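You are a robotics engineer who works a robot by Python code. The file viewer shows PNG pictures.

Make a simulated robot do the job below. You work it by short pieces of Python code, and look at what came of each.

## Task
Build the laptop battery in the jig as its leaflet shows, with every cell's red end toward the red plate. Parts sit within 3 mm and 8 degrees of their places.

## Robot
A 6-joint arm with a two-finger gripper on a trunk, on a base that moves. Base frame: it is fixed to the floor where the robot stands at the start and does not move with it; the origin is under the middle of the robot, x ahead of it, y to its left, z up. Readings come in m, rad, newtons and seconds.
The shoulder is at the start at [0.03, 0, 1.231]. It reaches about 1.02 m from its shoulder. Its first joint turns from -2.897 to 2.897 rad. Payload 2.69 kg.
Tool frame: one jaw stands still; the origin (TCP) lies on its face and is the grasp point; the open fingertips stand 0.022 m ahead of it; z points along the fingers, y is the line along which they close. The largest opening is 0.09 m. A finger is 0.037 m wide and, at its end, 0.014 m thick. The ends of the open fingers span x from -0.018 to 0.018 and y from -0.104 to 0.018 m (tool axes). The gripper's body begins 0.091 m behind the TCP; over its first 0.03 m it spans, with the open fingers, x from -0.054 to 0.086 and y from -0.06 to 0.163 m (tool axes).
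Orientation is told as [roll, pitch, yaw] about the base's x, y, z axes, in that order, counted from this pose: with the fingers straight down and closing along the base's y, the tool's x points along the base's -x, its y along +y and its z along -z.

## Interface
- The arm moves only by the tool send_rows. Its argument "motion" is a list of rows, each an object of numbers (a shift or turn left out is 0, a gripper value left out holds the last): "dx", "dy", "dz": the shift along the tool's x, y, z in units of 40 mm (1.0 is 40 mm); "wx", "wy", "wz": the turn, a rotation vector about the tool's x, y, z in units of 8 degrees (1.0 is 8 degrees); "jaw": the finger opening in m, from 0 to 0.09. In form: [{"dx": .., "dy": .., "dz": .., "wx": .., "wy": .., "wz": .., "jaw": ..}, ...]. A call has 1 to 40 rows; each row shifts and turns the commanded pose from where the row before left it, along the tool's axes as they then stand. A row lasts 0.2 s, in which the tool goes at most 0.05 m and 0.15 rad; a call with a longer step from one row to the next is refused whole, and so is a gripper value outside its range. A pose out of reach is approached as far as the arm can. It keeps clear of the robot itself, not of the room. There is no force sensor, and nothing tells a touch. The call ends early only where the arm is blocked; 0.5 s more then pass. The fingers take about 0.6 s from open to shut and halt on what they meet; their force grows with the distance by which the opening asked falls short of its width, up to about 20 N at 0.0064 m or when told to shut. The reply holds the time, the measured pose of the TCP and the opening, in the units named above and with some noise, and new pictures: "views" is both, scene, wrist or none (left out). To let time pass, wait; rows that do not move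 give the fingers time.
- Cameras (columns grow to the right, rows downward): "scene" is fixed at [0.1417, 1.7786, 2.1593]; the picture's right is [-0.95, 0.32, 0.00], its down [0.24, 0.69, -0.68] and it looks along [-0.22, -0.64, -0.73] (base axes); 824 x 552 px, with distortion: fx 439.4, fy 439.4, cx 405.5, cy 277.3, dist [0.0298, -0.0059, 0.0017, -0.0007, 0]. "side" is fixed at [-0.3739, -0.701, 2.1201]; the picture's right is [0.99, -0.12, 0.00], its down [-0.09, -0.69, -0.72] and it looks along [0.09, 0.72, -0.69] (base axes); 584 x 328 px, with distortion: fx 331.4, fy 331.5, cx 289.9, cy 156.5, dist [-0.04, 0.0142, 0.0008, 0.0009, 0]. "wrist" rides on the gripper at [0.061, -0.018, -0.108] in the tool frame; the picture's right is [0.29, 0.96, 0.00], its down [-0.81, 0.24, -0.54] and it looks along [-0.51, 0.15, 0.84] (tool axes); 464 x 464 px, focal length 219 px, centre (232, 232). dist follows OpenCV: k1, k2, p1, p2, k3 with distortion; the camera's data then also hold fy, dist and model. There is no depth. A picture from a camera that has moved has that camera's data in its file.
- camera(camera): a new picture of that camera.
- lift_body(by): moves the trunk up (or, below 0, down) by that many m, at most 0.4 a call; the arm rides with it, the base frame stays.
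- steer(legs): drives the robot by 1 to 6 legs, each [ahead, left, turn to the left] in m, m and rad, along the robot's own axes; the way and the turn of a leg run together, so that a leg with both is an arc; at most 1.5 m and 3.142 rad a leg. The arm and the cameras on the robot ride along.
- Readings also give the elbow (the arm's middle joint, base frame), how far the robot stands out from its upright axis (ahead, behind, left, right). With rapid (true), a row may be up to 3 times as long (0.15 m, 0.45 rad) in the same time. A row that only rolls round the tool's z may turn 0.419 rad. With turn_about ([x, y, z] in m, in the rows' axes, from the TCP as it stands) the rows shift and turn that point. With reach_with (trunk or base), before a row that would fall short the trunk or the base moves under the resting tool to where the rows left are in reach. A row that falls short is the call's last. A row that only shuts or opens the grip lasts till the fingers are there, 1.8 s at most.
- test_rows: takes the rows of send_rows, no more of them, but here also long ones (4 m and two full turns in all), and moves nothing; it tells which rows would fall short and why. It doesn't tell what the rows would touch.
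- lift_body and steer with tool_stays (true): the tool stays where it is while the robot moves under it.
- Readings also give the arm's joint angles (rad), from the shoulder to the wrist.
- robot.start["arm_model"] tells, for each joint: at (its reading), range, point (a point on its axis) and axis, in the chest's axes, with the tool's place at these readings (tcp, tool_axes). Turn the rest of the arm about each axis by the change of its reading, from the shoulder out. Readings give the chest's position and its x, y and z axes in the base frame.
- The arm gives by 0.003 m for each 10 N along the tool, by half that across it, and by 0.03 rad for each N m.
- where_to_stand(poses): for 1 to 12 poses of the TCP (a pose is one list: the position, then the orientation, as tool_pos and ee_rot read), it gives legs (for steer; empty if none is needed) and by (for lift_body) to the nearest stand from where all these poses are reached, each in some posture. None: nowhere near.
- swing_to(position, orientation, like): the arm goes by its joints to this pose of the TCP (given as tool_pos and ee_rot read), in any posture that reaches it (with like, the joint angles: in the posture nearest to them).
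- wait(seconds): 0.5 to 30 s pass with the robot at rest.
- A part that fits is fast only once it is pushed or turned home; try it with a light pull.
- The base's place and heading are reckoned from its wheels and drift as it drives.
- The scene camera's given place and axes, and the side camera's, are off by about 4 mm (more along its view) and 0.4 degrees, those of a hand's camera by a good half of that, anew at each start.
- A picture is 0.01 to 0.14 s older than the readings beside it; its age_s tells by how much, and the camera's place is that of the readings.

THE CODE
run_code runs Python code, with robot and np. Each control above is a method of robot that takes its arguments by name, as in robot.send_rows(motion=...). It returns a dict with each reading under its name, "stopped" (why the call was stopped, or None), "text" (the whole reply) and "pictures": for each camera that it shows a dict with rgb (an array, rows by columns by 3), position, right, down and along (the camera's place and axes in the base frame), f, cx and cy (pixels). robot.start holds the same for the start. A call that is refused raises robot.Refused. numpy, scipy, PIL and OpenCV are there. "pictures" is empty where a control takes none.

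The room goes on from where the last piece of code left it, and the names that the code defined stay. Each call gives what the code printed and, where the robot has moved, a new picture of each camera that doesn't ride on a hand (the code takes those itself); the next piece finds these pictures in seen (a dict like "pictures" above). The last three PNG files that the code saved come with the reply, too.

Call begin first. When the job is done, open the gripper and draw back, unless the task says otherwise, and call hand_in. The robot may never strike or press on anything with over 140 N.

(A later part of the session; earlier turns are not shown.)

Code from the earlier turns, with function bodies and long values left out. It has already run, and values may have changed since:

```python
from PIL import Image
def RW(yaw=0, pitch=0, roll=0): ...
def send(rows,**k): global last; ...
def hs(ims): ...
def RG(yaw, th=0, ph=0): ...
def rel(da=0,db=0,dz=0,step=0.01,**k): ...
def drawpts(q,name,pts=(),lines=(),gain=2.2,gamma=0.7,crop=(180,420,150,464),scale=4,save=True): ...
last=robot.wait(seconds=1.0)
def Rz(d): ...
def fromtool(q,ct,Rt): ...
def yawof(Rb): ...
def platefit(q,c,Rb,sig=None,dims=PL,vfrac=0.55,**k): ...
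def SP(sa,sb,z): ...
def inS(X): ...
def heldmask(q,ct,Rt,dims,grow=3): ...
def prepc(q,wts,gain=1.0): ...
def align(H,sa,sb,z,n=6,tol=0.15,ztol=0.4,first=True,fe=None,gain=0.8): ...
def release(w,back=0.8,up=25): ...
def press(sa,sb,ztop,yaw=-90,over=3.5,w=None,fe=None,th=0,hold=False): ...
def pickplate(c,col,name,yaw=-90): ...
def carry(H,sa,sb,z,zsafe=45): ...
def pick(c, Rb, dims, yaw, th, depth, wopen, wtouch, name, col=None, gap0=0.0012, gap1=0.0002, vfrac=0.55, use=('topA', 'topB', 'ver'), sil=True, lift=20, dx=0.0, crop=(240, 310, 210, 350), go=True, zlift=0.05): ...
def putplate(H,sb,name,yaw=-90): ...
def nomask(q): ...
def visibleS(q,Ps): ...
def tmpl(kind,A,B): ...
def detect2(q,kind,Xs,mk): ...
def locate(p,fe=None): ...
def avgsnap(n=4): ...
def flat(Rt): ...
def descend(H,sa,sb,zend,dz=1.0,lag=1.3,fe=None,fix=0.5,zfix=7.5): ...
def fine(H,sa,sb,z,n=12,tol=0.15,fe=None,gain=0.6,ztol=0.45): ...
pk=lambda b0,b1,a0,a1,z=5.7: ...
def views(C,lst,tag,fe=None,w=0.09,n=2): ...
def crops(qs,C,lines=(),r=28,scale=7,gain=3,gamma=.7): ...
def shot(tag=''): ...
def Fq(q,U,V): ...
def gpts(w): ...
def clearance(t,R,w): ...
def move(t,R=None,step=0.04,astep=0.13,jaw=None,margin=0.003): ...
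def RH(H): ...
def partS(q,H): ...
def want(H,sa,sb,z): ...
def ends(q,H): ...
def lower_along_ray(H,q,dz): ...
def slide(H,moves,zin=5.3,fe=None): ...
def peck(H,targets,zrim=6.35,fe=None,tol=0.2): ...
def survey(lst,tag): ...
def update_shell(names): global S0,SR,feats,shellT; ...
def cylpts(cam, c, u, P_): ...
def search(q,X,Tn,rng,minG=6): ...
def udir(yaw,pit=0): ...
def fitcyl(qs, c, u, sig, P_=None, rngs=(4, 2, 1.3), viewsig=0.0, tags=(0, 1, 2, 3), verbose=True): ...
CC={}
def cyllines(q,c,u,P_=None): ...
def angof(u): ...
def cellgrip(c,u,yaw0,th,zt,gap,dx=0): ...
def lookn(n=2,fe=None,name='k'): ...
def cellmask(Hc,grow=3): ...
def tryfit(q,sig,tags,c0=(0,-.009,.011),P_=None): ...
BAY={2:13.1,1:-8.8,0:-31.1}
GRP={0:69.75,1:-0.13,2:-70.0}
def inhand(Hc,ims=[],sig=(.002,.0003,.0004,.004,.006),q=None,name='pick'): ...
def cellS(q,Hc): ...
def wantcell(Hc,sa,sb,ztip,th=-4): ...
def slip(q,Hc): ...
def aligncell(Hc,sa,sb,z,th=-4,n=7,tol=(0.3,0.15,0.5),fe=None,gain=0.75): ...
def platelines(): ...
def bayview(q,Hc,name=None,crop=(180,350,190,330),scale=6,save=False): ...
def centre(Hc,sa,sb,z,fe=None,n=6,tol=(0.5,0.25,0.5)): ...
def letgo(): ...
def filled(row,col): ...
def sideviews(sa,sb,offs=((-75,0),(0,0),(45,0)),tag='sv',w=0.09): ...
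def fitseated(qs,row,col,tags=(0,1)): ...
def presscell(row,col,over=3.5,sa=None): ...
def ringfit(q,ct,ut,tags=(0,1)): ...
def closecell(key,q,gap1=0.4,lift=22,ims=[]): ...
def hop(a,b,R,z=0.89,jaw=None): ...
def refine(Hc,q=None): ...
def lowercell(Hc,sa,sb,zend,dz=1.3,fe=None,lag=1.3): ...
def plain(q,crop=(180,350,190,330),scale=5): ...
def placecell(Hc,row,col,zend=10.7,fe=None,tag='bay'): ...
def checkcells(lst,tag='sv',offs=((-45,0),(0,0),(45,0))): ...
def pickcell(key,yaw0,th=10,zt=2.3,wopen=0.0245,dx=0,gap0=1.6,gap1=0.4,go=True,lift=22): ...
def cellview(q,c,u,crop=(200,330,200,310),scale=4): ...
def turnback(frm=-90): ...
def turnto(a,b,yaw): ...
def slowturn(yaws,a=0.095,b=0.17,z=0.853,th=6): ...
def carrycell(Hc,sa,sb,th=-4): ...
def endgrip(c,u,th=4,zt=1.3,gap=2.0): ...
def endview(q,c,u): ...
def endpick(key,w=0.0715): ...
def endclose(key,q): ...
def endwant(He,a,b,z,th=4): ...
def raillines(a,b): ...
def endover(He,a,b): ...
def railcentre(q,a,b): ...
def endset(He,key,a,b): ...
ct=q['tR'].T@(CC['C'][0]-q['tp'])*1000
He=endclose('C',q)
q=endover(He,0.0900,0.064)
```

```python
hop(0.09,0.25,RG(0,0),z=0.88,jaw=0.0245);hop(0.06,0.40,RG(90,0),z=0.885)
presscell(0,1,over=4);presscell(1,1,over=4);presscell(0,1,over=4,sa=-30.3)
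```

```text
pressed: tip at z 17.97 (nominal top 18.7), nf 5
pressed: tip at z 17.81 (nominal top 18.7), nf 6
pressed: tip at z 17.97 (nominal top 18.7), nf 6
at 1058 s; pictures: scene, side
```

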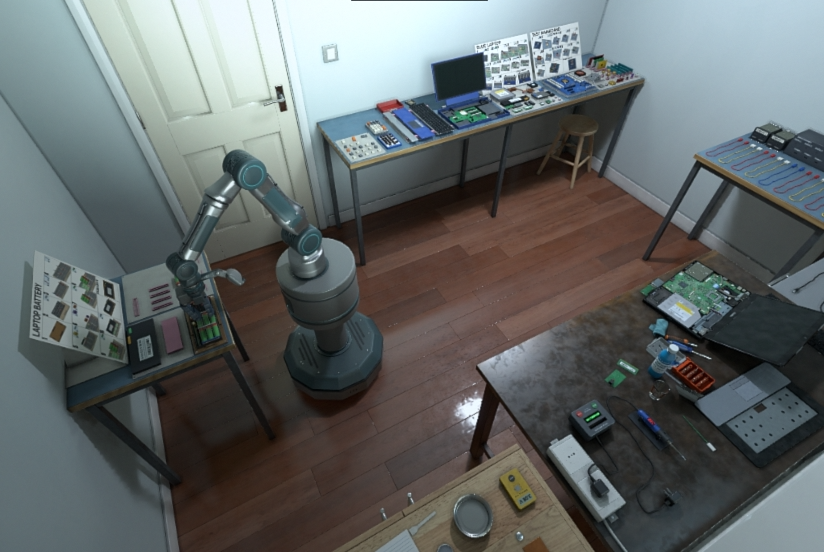

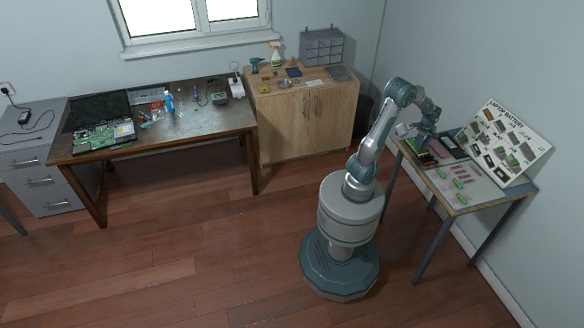

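```python
turnto(0.10,0.24,-90)
Hc=pickcell('A',-90,th=10.5,zt=2.0)
assert last['width']>0.0155
okt=slowturn([0,90],a=0.09,b=0.23,z=0.858)
```

```text
[0.103, 0.185, 0.0, 2.07, 0.037, 0.714, 1.443]
  c [ 89.77 239.55 833.9 ] red toward 89.79 pitch -0.0 shape [  9.25  21.9   31.4  -32.5 ] n 59
  c [ 89.52 239.59 833.9 ] red toward 89.85 pitch -0.0 shape [  9.25  21.9   31.4  -32.5 ] n 77
  c [ 89.39 239.61 833.9 ] red toward 89.82 pitch -0.0 shape [  9.25  21.9   31.4  -32.5 ] n 63
cell in tool [ -0.21 -10.99  10.01] tip above tray 1.11 nf 3
widths 0.0175 0.0165
closed [-0.42 -8.82 10.02] green 0.36 lifted [-0.38 -9.31  9.93] green 0.24 w 0.0165
refined [-0.6  -8.8  10.67]
yaw 0 slip [ 0.06 -0.02] 0.0165
yaw 90 slip [0.15 0.13] 0.0156
at 1086 s; pictures: scene, side, pick.png
```

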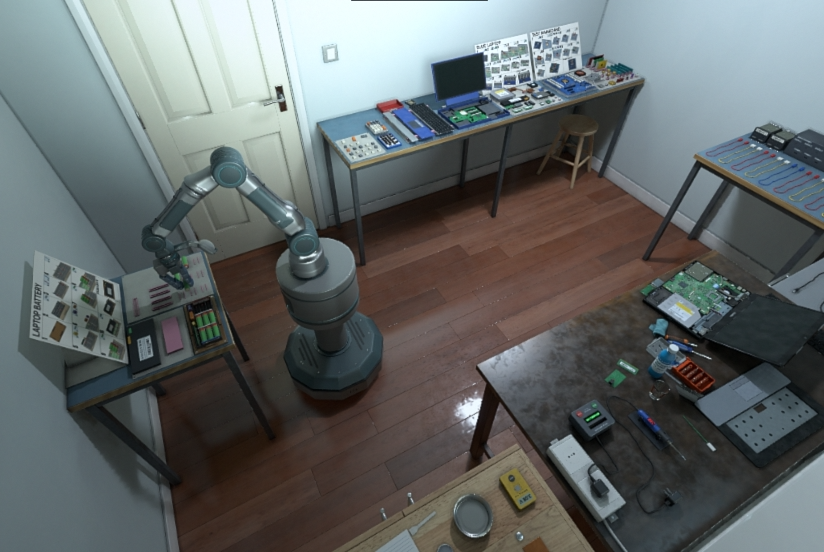

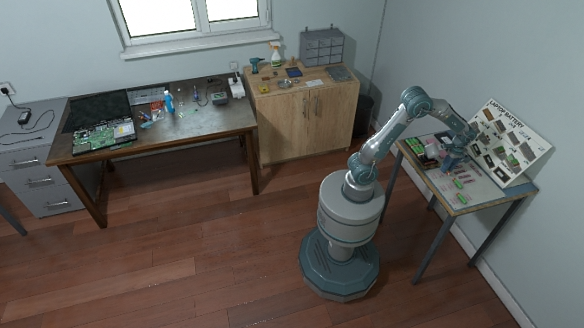

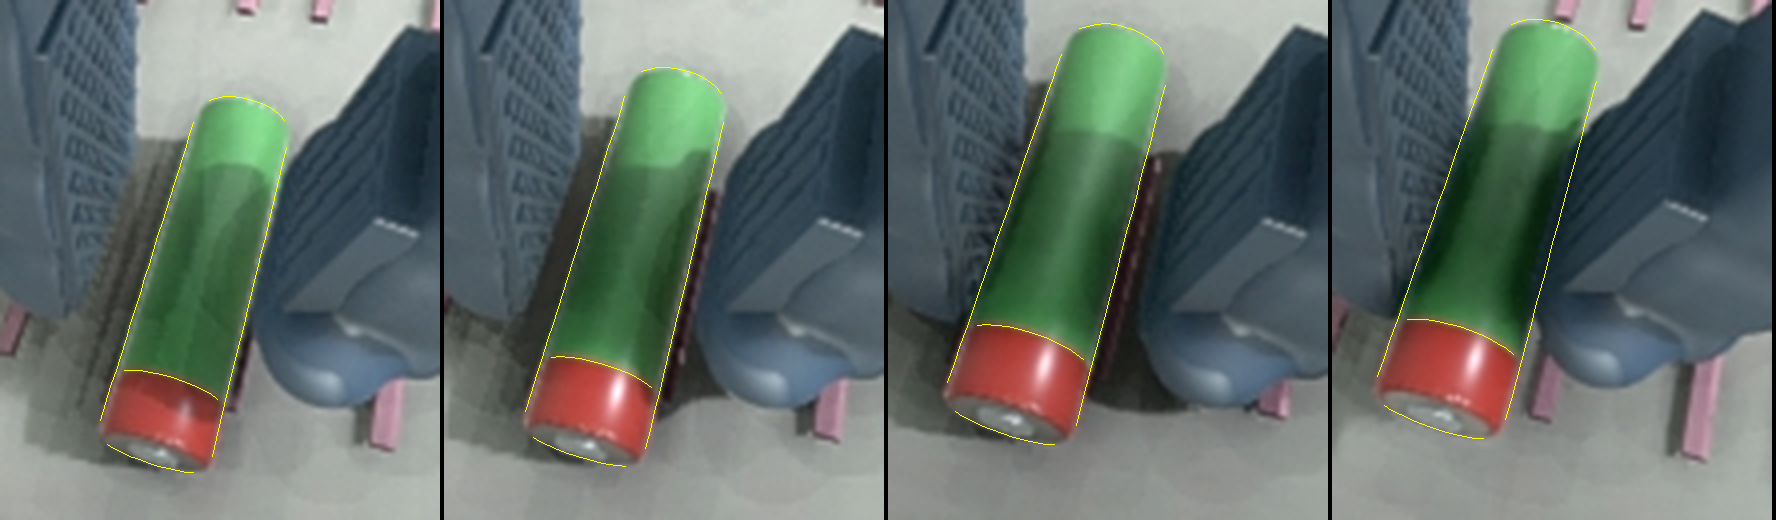

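```python
send([{}]*3);q=lookn(3,fe={});print(last['width'],slip(q,Hc))
c,u,_=fitcyl([q],q['tp']+q['tR']@Hc['c'],q['tR']@Hc['u'],[.001,.001,0,.02,0,0,0,0,0],tags=(0,1,3));print((q['tR'].T@(c-q['tp'])*1000).round(2),(q['tR'].T@u).round(3))
Image.fromarray(hs([cellview(q,q['tp']+q['tR']@Hc['c'],q['tR']@Hc['u'],scale=6),plain(q,crop=(200,330,200,310),scale=6)])).save('chk.png')
```

```text
0.0156 [0.15 0.14]
  c [100.6  231.53 868.33] red toward -90.27 pitch -0.26 shape [  9.25  21.9   31.4  -32.5 ] n 25
[-0.45 -8.86 10.67] [ 1.    -0.003 -0.   ]
at 1086 s; pictures: scene, side, chk.png
```

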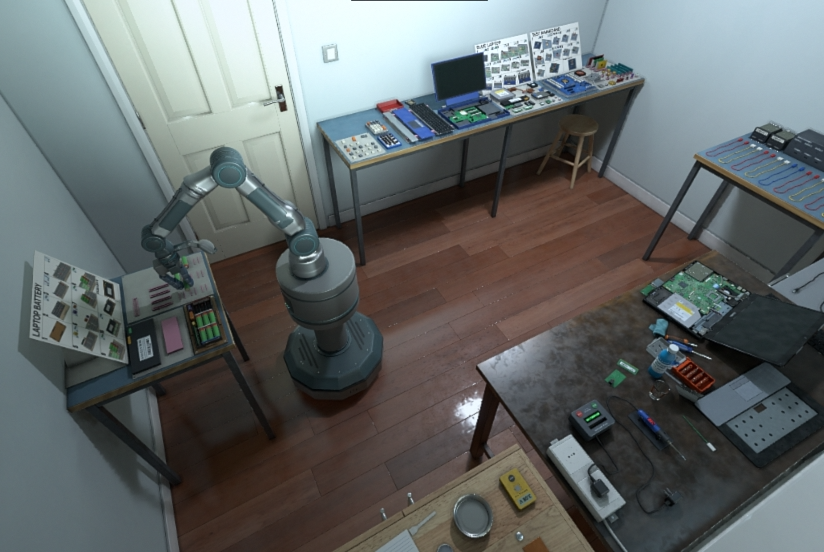

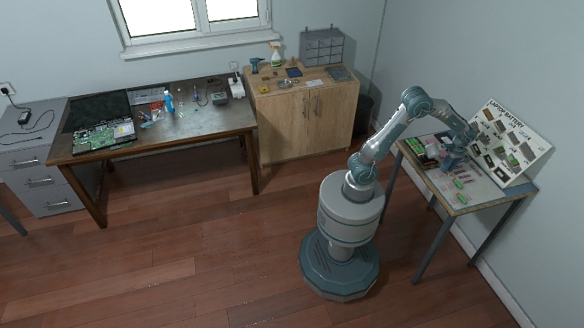

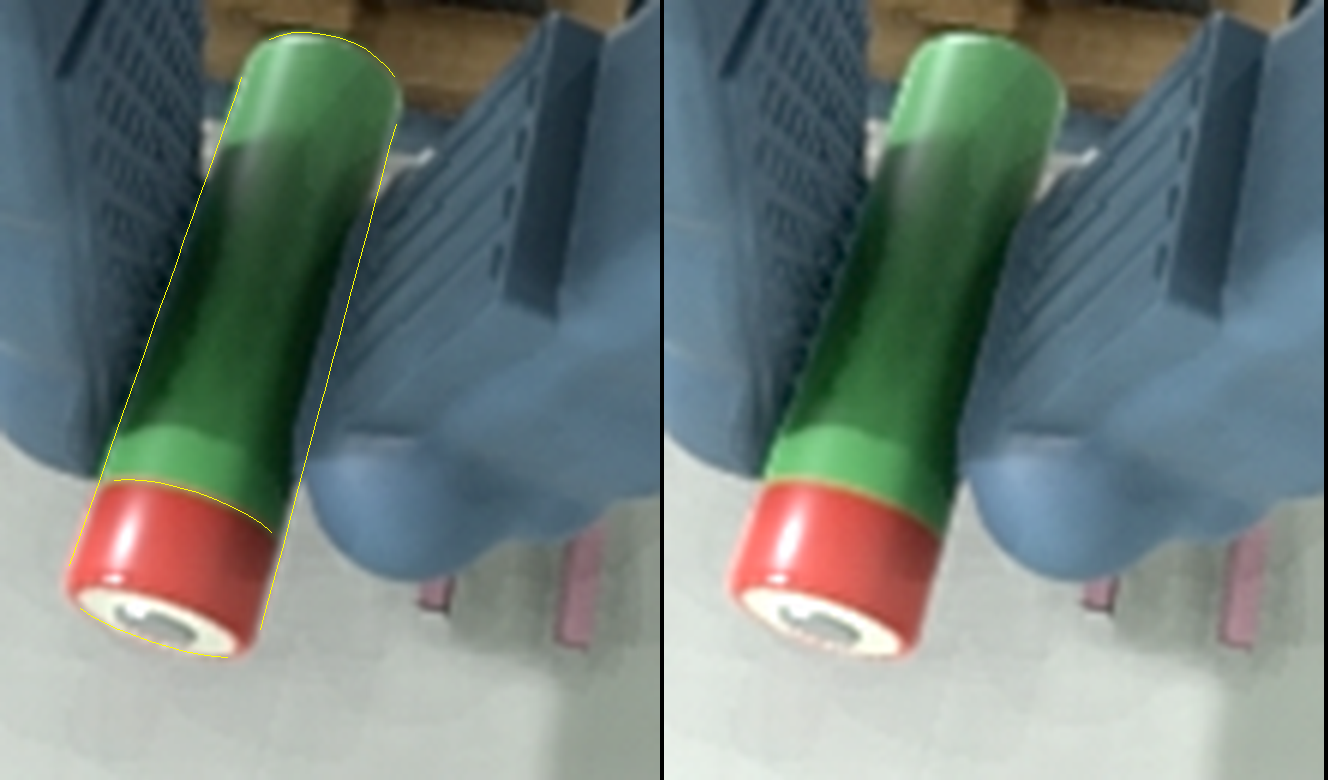

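```python
Hc['c'][2]+=0.0002;Hc['c'][0]+=0.0001
sa,sb=BAY[2]-0.4,GRP[2]
carrycell(Hc,sa,sb);q=aligncell(Hc,sa,sb,20.0,tol=(0.4,0.2,0.6))
drawpts(q,'bay2',pts=q['used'],lines=cyllines(q,q['tp']+q['tR']@Hc['c'],q['tR']@Hc['u'])+platelines(),gain=1.7,gamma=.75,crop=(190,400,120,340),scale=5)
print()
```

```text
aligned [ 12.76 -69.96  29.87] yaw/pitch [0.01 0.06] tip z 19.87 nf 5 rms 0.12 tries 7 slip [0.   0.13]
at 1093 s; pictures: scene, side, bay2.png
```

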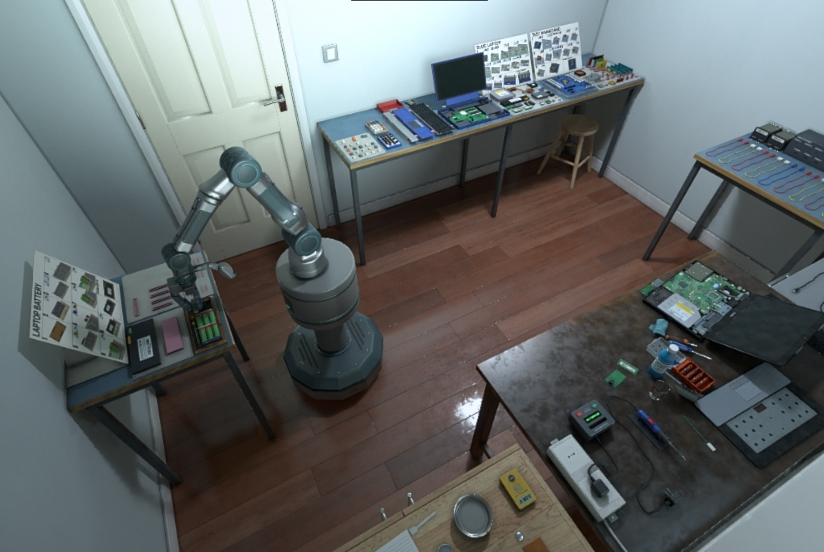

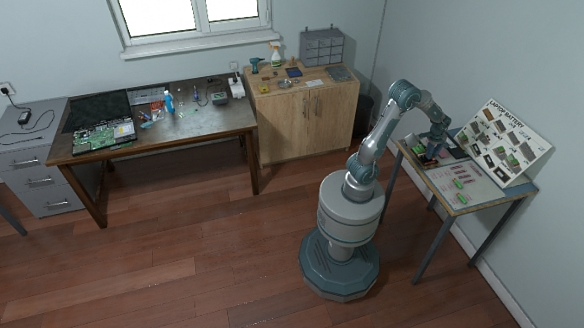

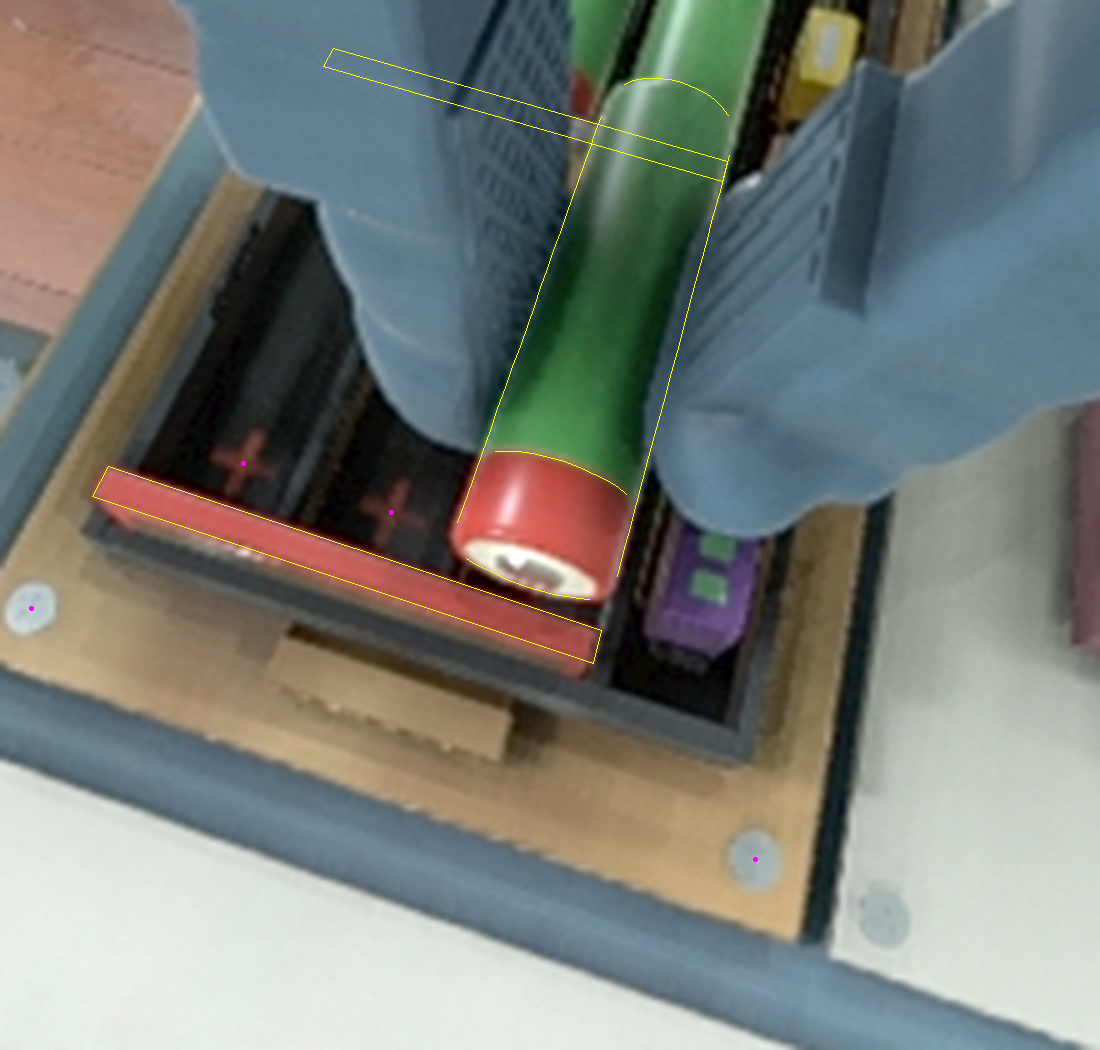

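```python
def finishcell(Hc,row,col,zend=10.7,tag='bay'):
    sa,sb=BAY[row]-0.4,GRP[col];q,ok=lowercell(Hc,sa,sb,zend)
    if ok: q=centre(Hc,sa,sb,zend)
    ims=[bayview(q,Hc,scale=4)]
    if ok:
        q=letgo();ims.append(plain(q,scale=4));filled(row,col);rel(dz=6,step=0.003);rel(dz=14,step=0.01)
    Image.fromarray(hs(ims)).save(tag+'.png');return ok
ok=finishcell(Hc,2,2)
if ok: o=checkcells([(2,2)])
```

```text
want 18.6 tip 18.60 [ 13.28 -70.41  28.6 ] [0.1 0. ] slip [0.02 0.22] nf 4 w 0.0156
  want 17.3 tip 17.87 [ 13.02 -69.73  27.88] [0.1 0.1] slip [0.   0.01] nf 5 w 0.0156
  want 16.0 tip 16.35 [ 12.45 -69.96  26.36] [0. 0.] slip [ 0.   -0.08] nf 5 w 0.0156
  want 14.7 tip 14.94 [ 13.39 -69.69  24.95] [0. 0.] slip [ 0.01 -0.23] nf 3 w 0.0156
  want 13.4 tip 13.72 [ 12.9  -69.83  23.73] [0.  0.1] slip [-0.01 -0.22] nf 3 w 0.0156
  want 12.1 tip 12.15 [ 13.35 -70.52  22.17] [0. 0.] slip [ 0.02 -0.2 ] nf 5 w 0.0156
  want 10.8 tip 10.58 [ 12.17 -69.22  20.59] [0.1 0.1] slip [ 0.02 -0.24] nf 5 w 0.0156
  want 10.7 tip 11.58 [ 12.62 -69.81  21.58] [0.  0.1] slip [ 0.01 -0.23] nf 3 w 0.0156
centred [ 13.63 -70.39  21.36] tip 11.35 nf 5 tries 6
open 0.0196
nf [6, 5, 7]
cell 2 2 [ 13.98 -70.75   9.99] yaw/pitch [ 0.1 -0. ]
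at 1105 s; pictures: scene, side, bay.png, sv.png
```

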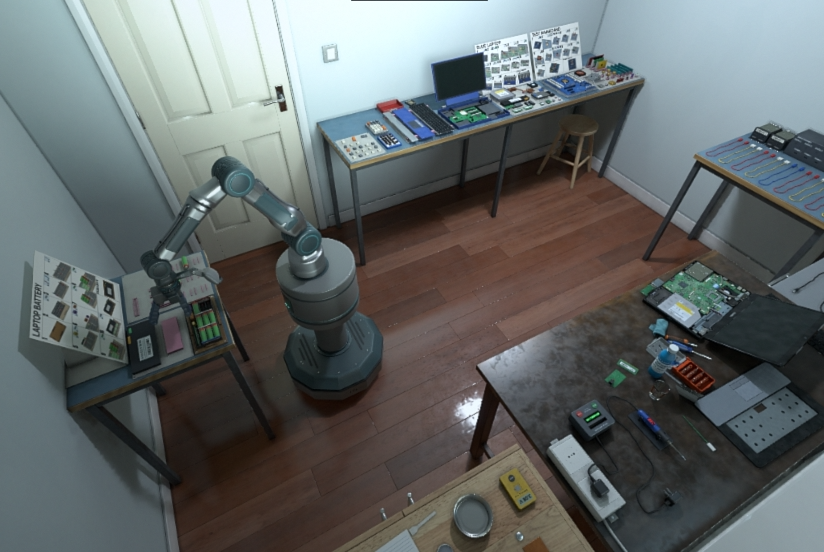

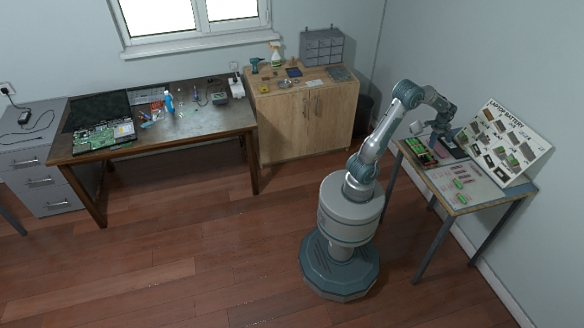

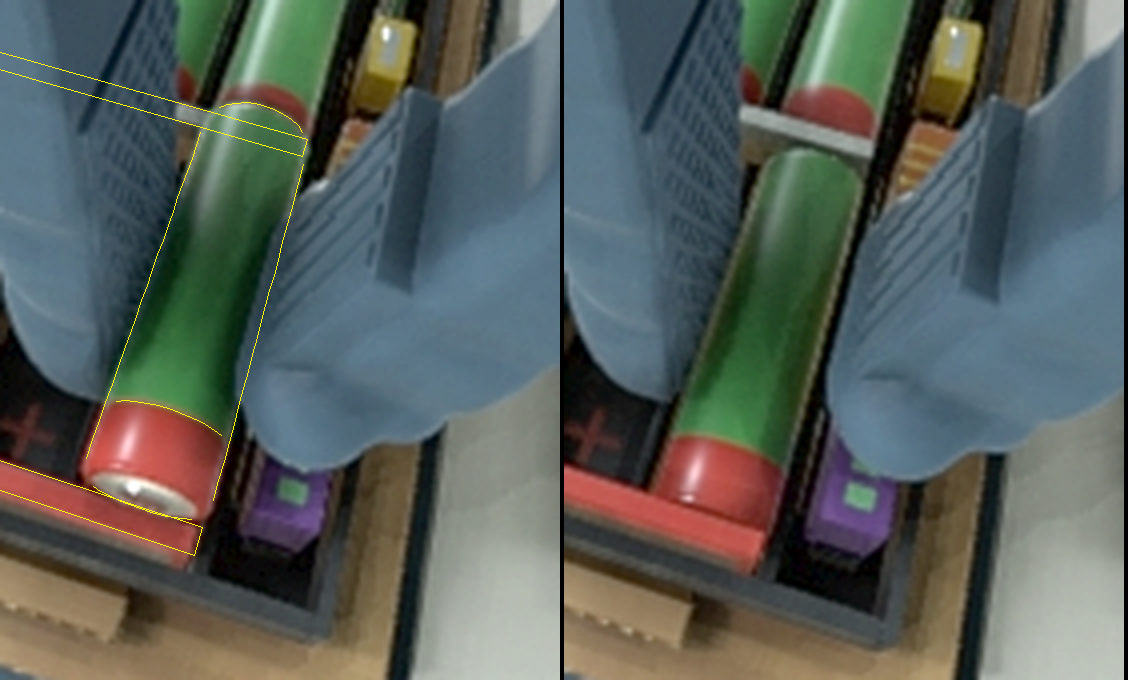

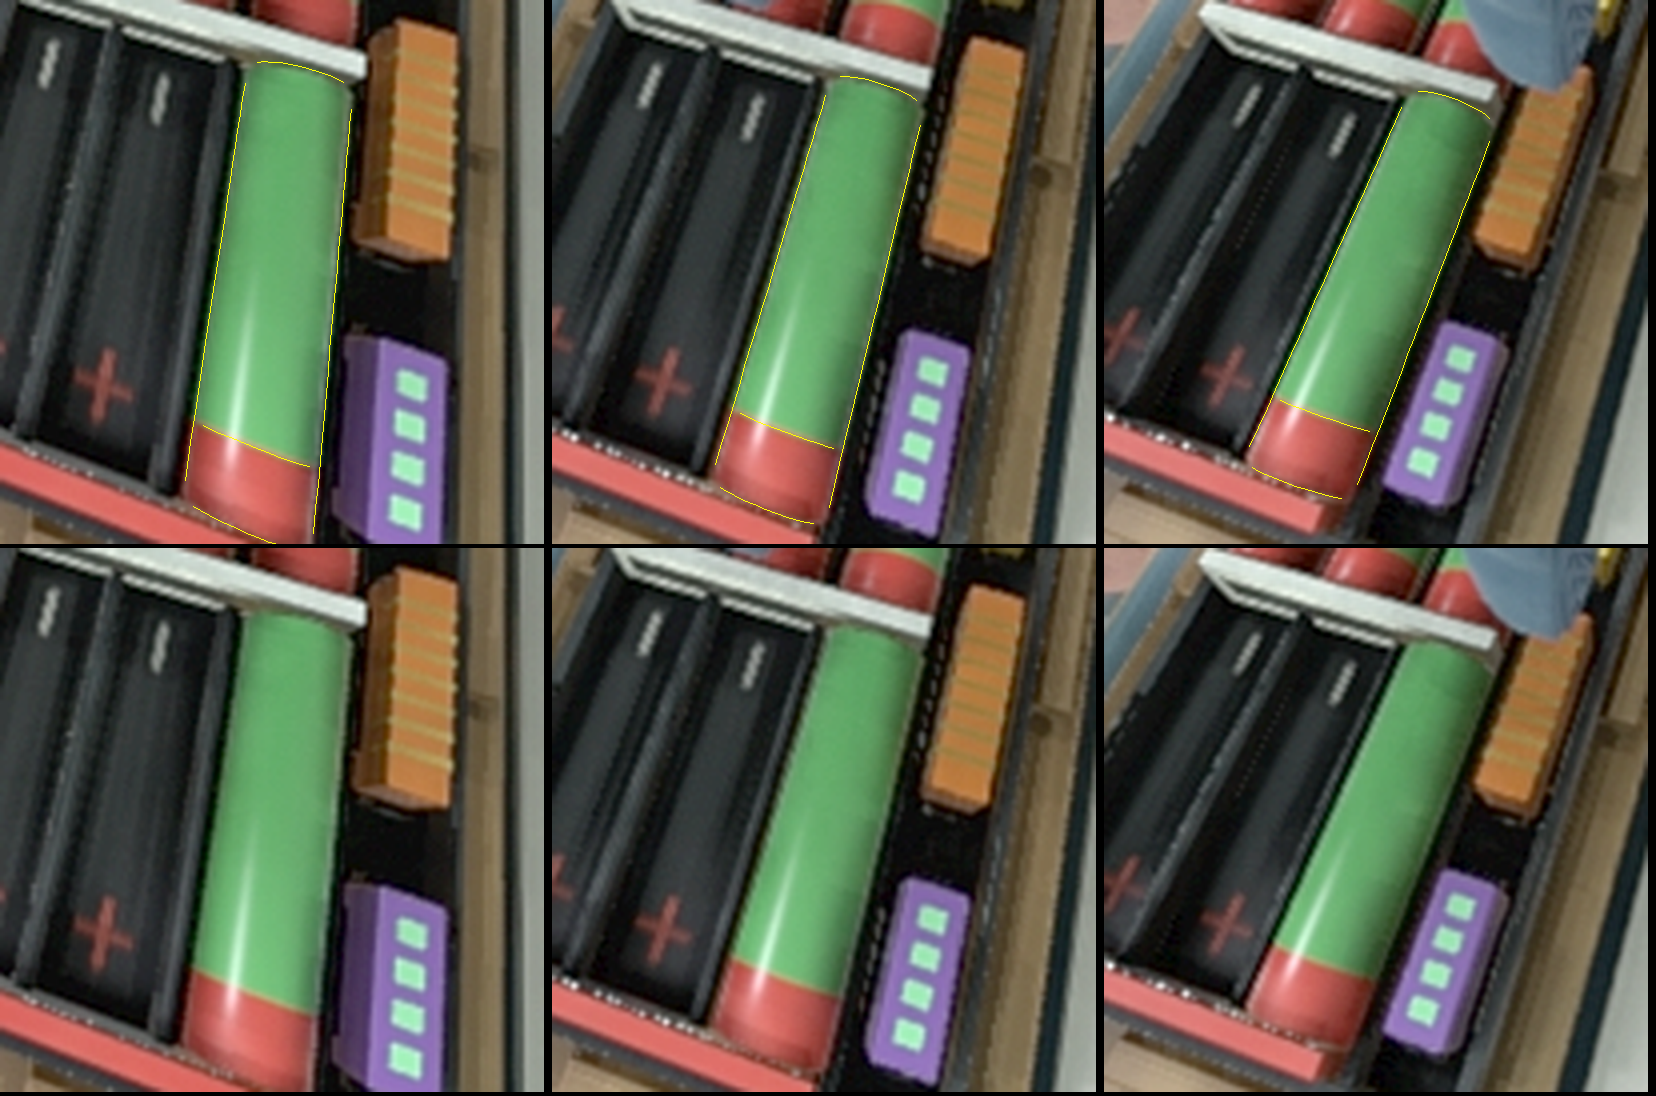

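```python
presscell(2,2)
hop(0.07,0.38,RW(90),z=0.89,jaw=0.09)
nm=survey([(90,0,[0.07,0.345],0.18),(90,0,[0.05,0.335],0.17),(90,0,[0.085,0.335],0.17),(0,0,[0.065,0.345],0.19)],'w')
update_shell(nm)
hop(0.10,0.26,RG(-10,10),z=0.89,jaw=0.0245);hop(0.14,0.153,RG(-90,10),z=0.885)
Hc=pickcell('B',-90,th=10.5,zt=2.2)
assert last['width']>0.015
okt=slowturn([0,90],a=0.09,b=0.22,z=0.858)
```

```text
pressed: tip at z 17.56 (nominal top 18.7), nf 5
shell moved [-0.07  0.08  0.01] 0.09 now [ 79.   424.26 832.15] -0.07 31
  c [131.87 153.   833.9 ] red toward 90.21 pitch 0.0 shape [  9.25  21.9   31.4  -32.5 ] n 56
  c [132.02 152.59 833.9 ] red toward 90.54 pitch 0.0 shape [  9.25  21.9   31.4  -32.5 ] n 75
  c [131.58 151.81 833.9 ] red toward 90.47 pitch 0.0 shape [  9.25  21.9   31.4  -32.5 ] n 64
cell in tool [ -0.03 -10.75  12.32] tip above tray 3.39 nf 0
widths 0.0174 0.0163
closed [ 0.56 -8.79 11.86] green 0.85 lifted [ 0.58 -8.55 11.9 ] green 0.82 w 0.0163
refined [ 0.43 -8.8  12.25]
yaw 0 slip [ 0.05 -0.2 ] 0.0163
yaw 90 slip [ 0.03 -0.39] 0.0163
at 1140 s; pictures: scene, side, pick.png
```

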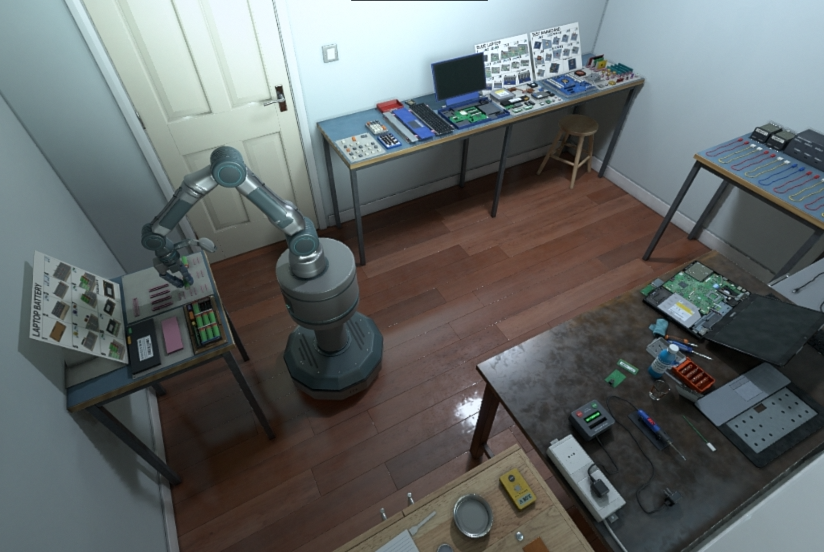

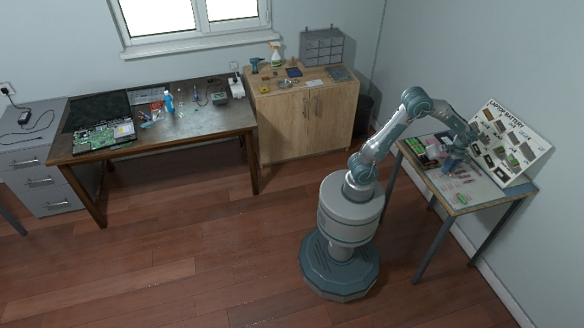

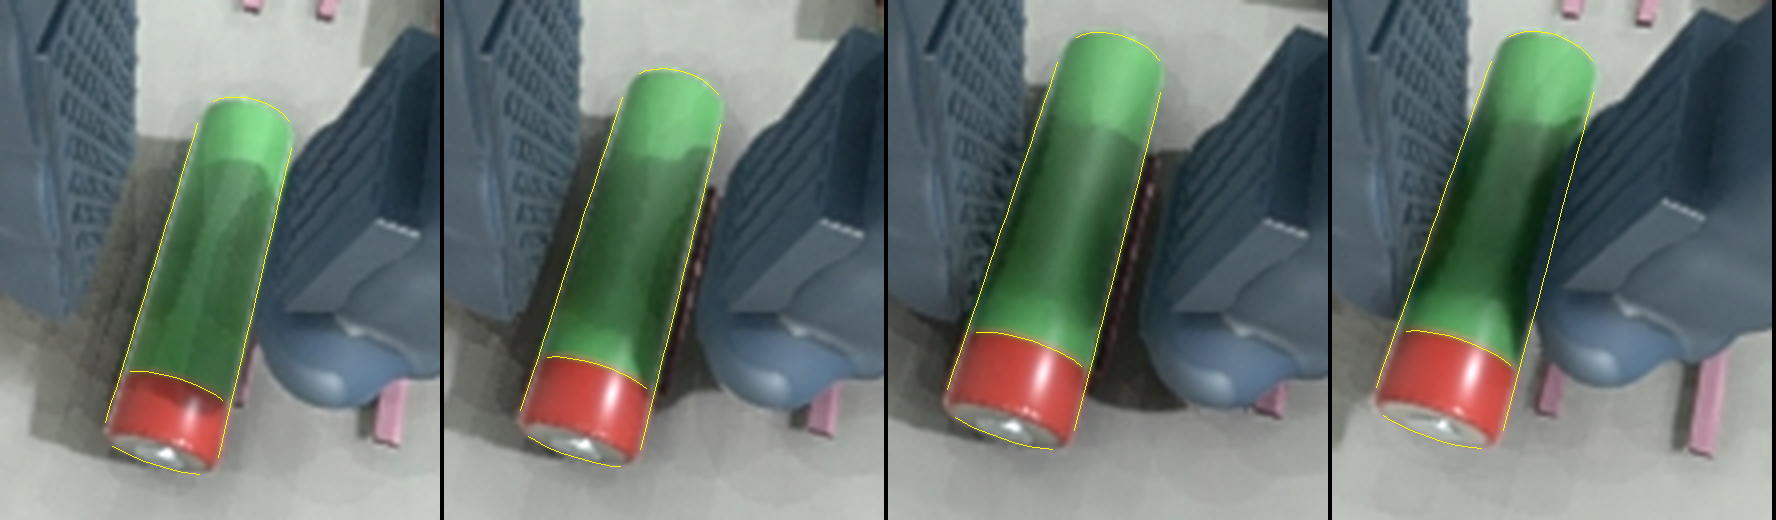

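```python
ok=placecell(Hc,1,2)
if ok: o=checkcells([(1,2),(2,2)])
```

```text
aligned [ -9.26 -69.84  28.11] yaw/pitch [0.17 0.12] tip z 19.46 nf 4 rms 0.21 tries 4 slip [ 0.06 -0.09]
  want 18.2 tip 19.47 [ -9.24 -69.83  28.12] [0.2 0.1] slip [-0.01  0.02] nf 4 w 0.0163
  want 16.9 tip 17.46 [ -9.57 -69.25  26.11] [0.2 0.1] slip [0.02 0.13] nf 4 w 0.0163
  want 15.6 tip 16.03 [ -8.92 -69.78  24.69] [0.1 0.1] slip [ 0.   -0.22] nf 4 w 0.0163
  want 14.3 tip 14.82 [ -9.45 -69.9   23.47] [0.2 0.1] slip [ 0.   -0.21] nf 4 w 0.0163
  want 13.0 tip 13.70 [ -9.04 -70.47  22.35] [0.2 0.1] slip [ 0.   -0.25] nf 4 w 0.0163
  want 11.7 tip 12.24 [ -8.99 -69.78  20.9 ] [0.1 0.1] slip [ 0.   -0.23] nf 4 w 0.0163
  want 10.7 tip 11.88 [ -9.42 -69.85  20.53] [0.1 0.1] slip [-0.01 -0.25] nf 4 w 0.0163
centred [ -9.03 -69.79  19.84] tip 11.20 nf 4 tries 3
open 0.0201
nf [4, 4, 5]
cell 1 2 [ -8.89 -69.84  10.93] yaw/pitch [0.  0.1]
cell 2 2 [ 14.09 -70.69  10.65] yaw/pitch [0. 0.]
at 1156 s; pictures: scene, side, bay.png, sv.png
```

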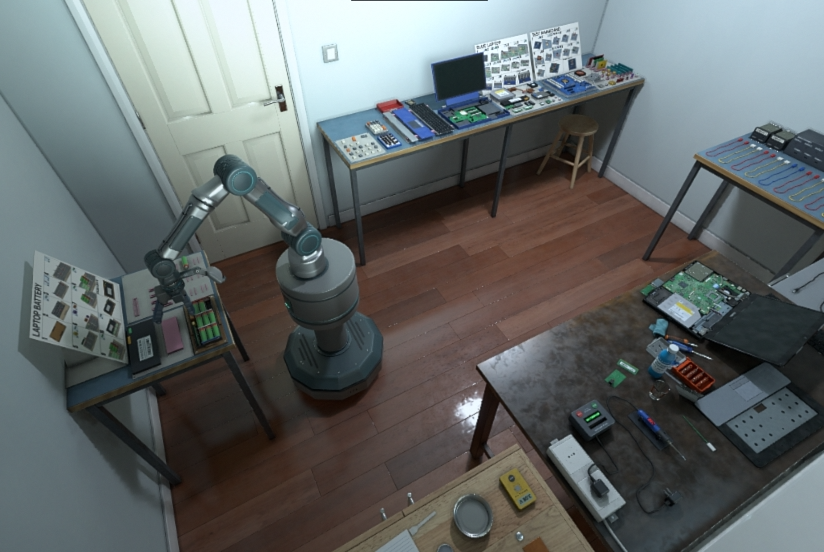

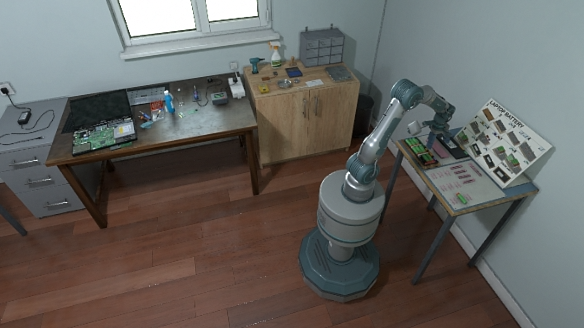

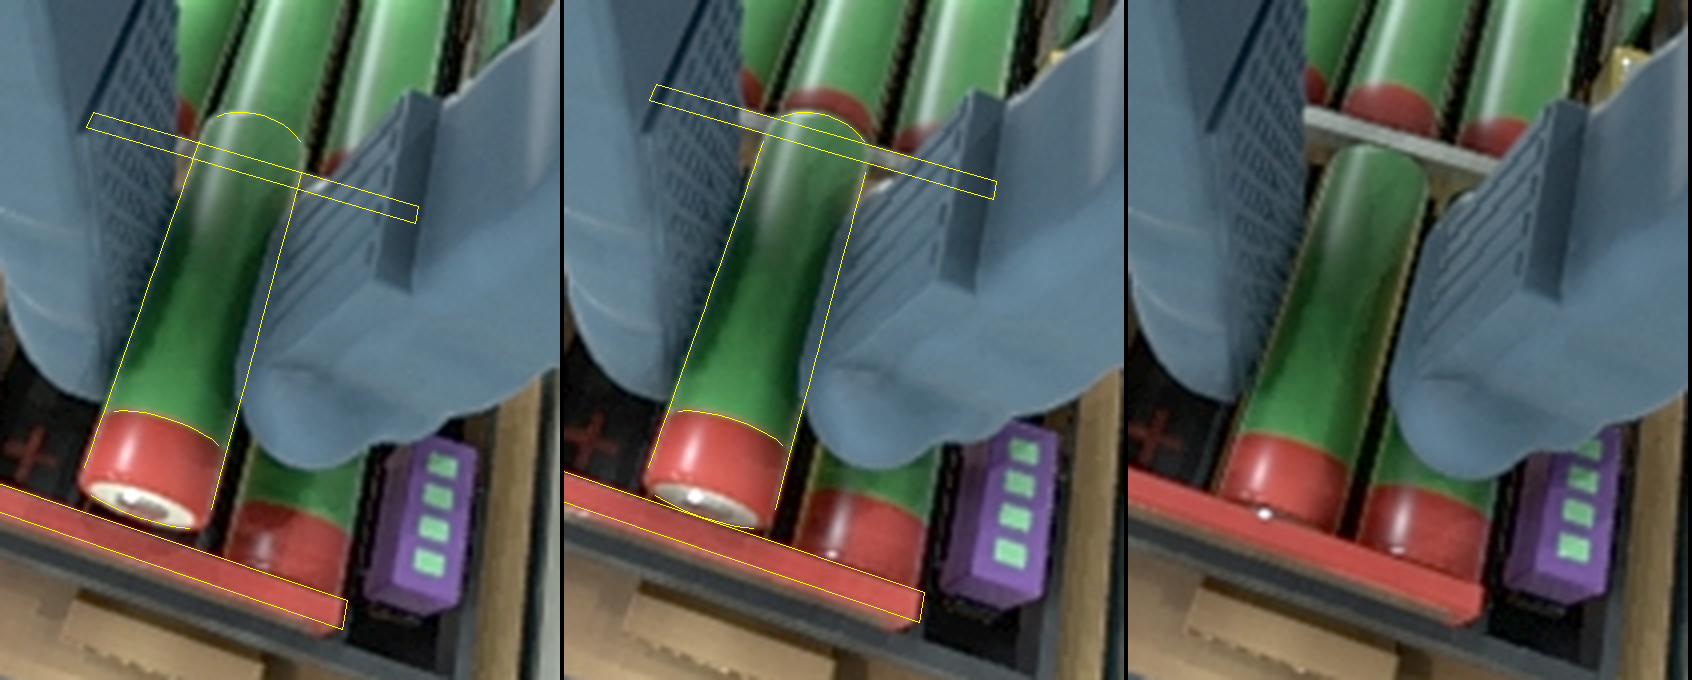

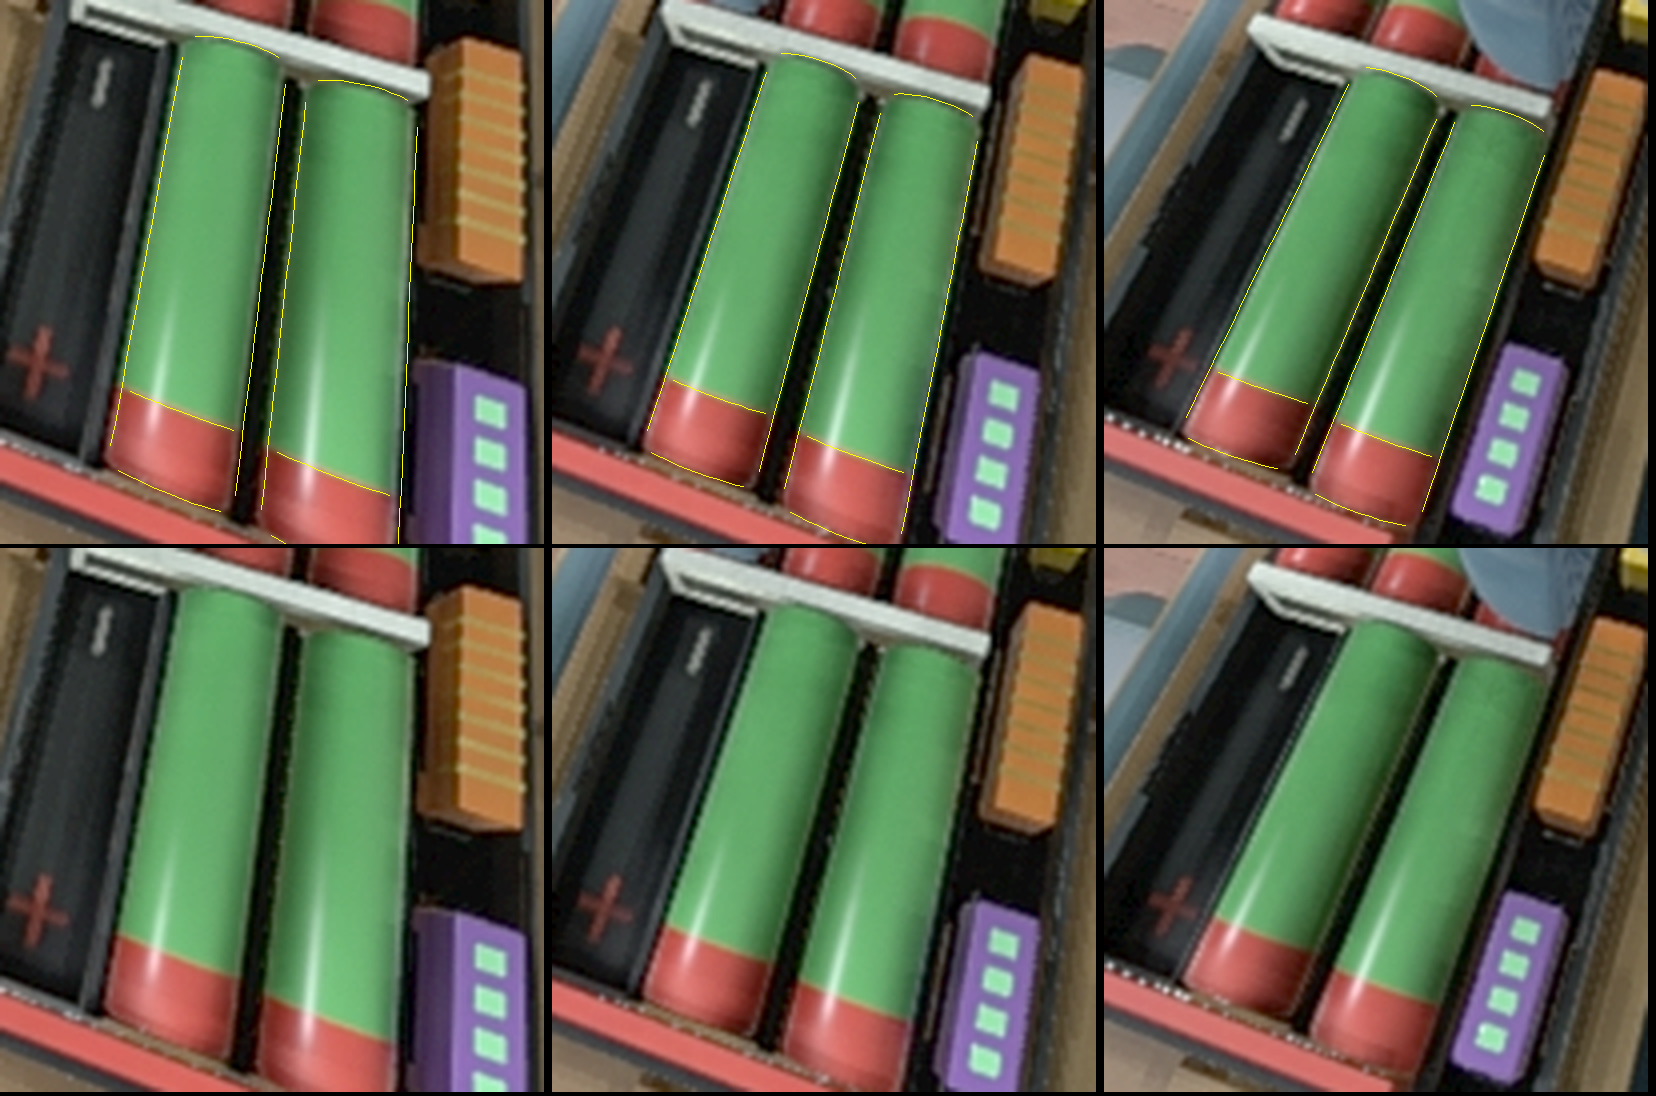

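```python
presscell(1,2)
hop(0.08,0.30,RG(80,10),z=0.885,jaw=0.0245);hop(0.09,0.18,RG(-5,10),z=0.885);hop(0.10,0.064,RG(-90,10),z=0.885)
Hc=pickcell('C',-90,th=10.5,zt=2.2)
assert last['width']>0.015
okt=slowturn([0,90],a=0.09,b=0.17,z=0.853)
sa,sb=BAY[0]-0.4,GRP[2]
carrycell(Hc,sa,sb);q=aligncell(Hc,sa,sb,20.0,tol=(0.4,0.2,0.6))
_=drawpts(q,'bay2',pts=q['used'],lines=cyllines(q,q['tp']+q['tR']@Hc['c'],q['tR']@Hc['u'])+platelines(),gain=1.7,gamma=.75,crop=(190,420,170,420),scale=5)
```

```text
pressed: tip at z 17.36 (nominal top 18.7), nf 4
  c [ 88.86  62.38 833.9 ] red toward 90.14 pitch 0.0 shape [  9.25  21.9   31.4  -32.5 ] n 68
  c [ 89.56  63.31 833.9 ] red toward 90.47 pitch 0.0 shape [  9.25  21.9   31.4  -32.5 ] n 75
  c [ 88.85  61.96 833.9 ] red toward 90.28 pitch 0.0 shape [  9.25  21.9   31.4  -32.5 ] n 61
cell in tool [  0.47 -10.73  11.68] tip above tray 2.68 nf 0
widths 0.0172 0.0164
closed [ 0.12 -8.65 12.82] green -0.07 lifted [ 0.09 -8.98 12.76] green -0.30 w 0.0164
refined [ 0.19 -8.8  12.47]
yaw 0 slip [ 0.06 -0.01] 0.0164
yaw 90 slip [0.06 0.27] 0.0164
aligned [-31.32 -70.15  28.36] yaw/pitch [ 0.12 -0.33] tip z 19.96 nf 3 rms 0.14 tries 4 slip [0.08 0.07]
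at 1195 s; pictures: scene, side, pick.png, bay2.png
```

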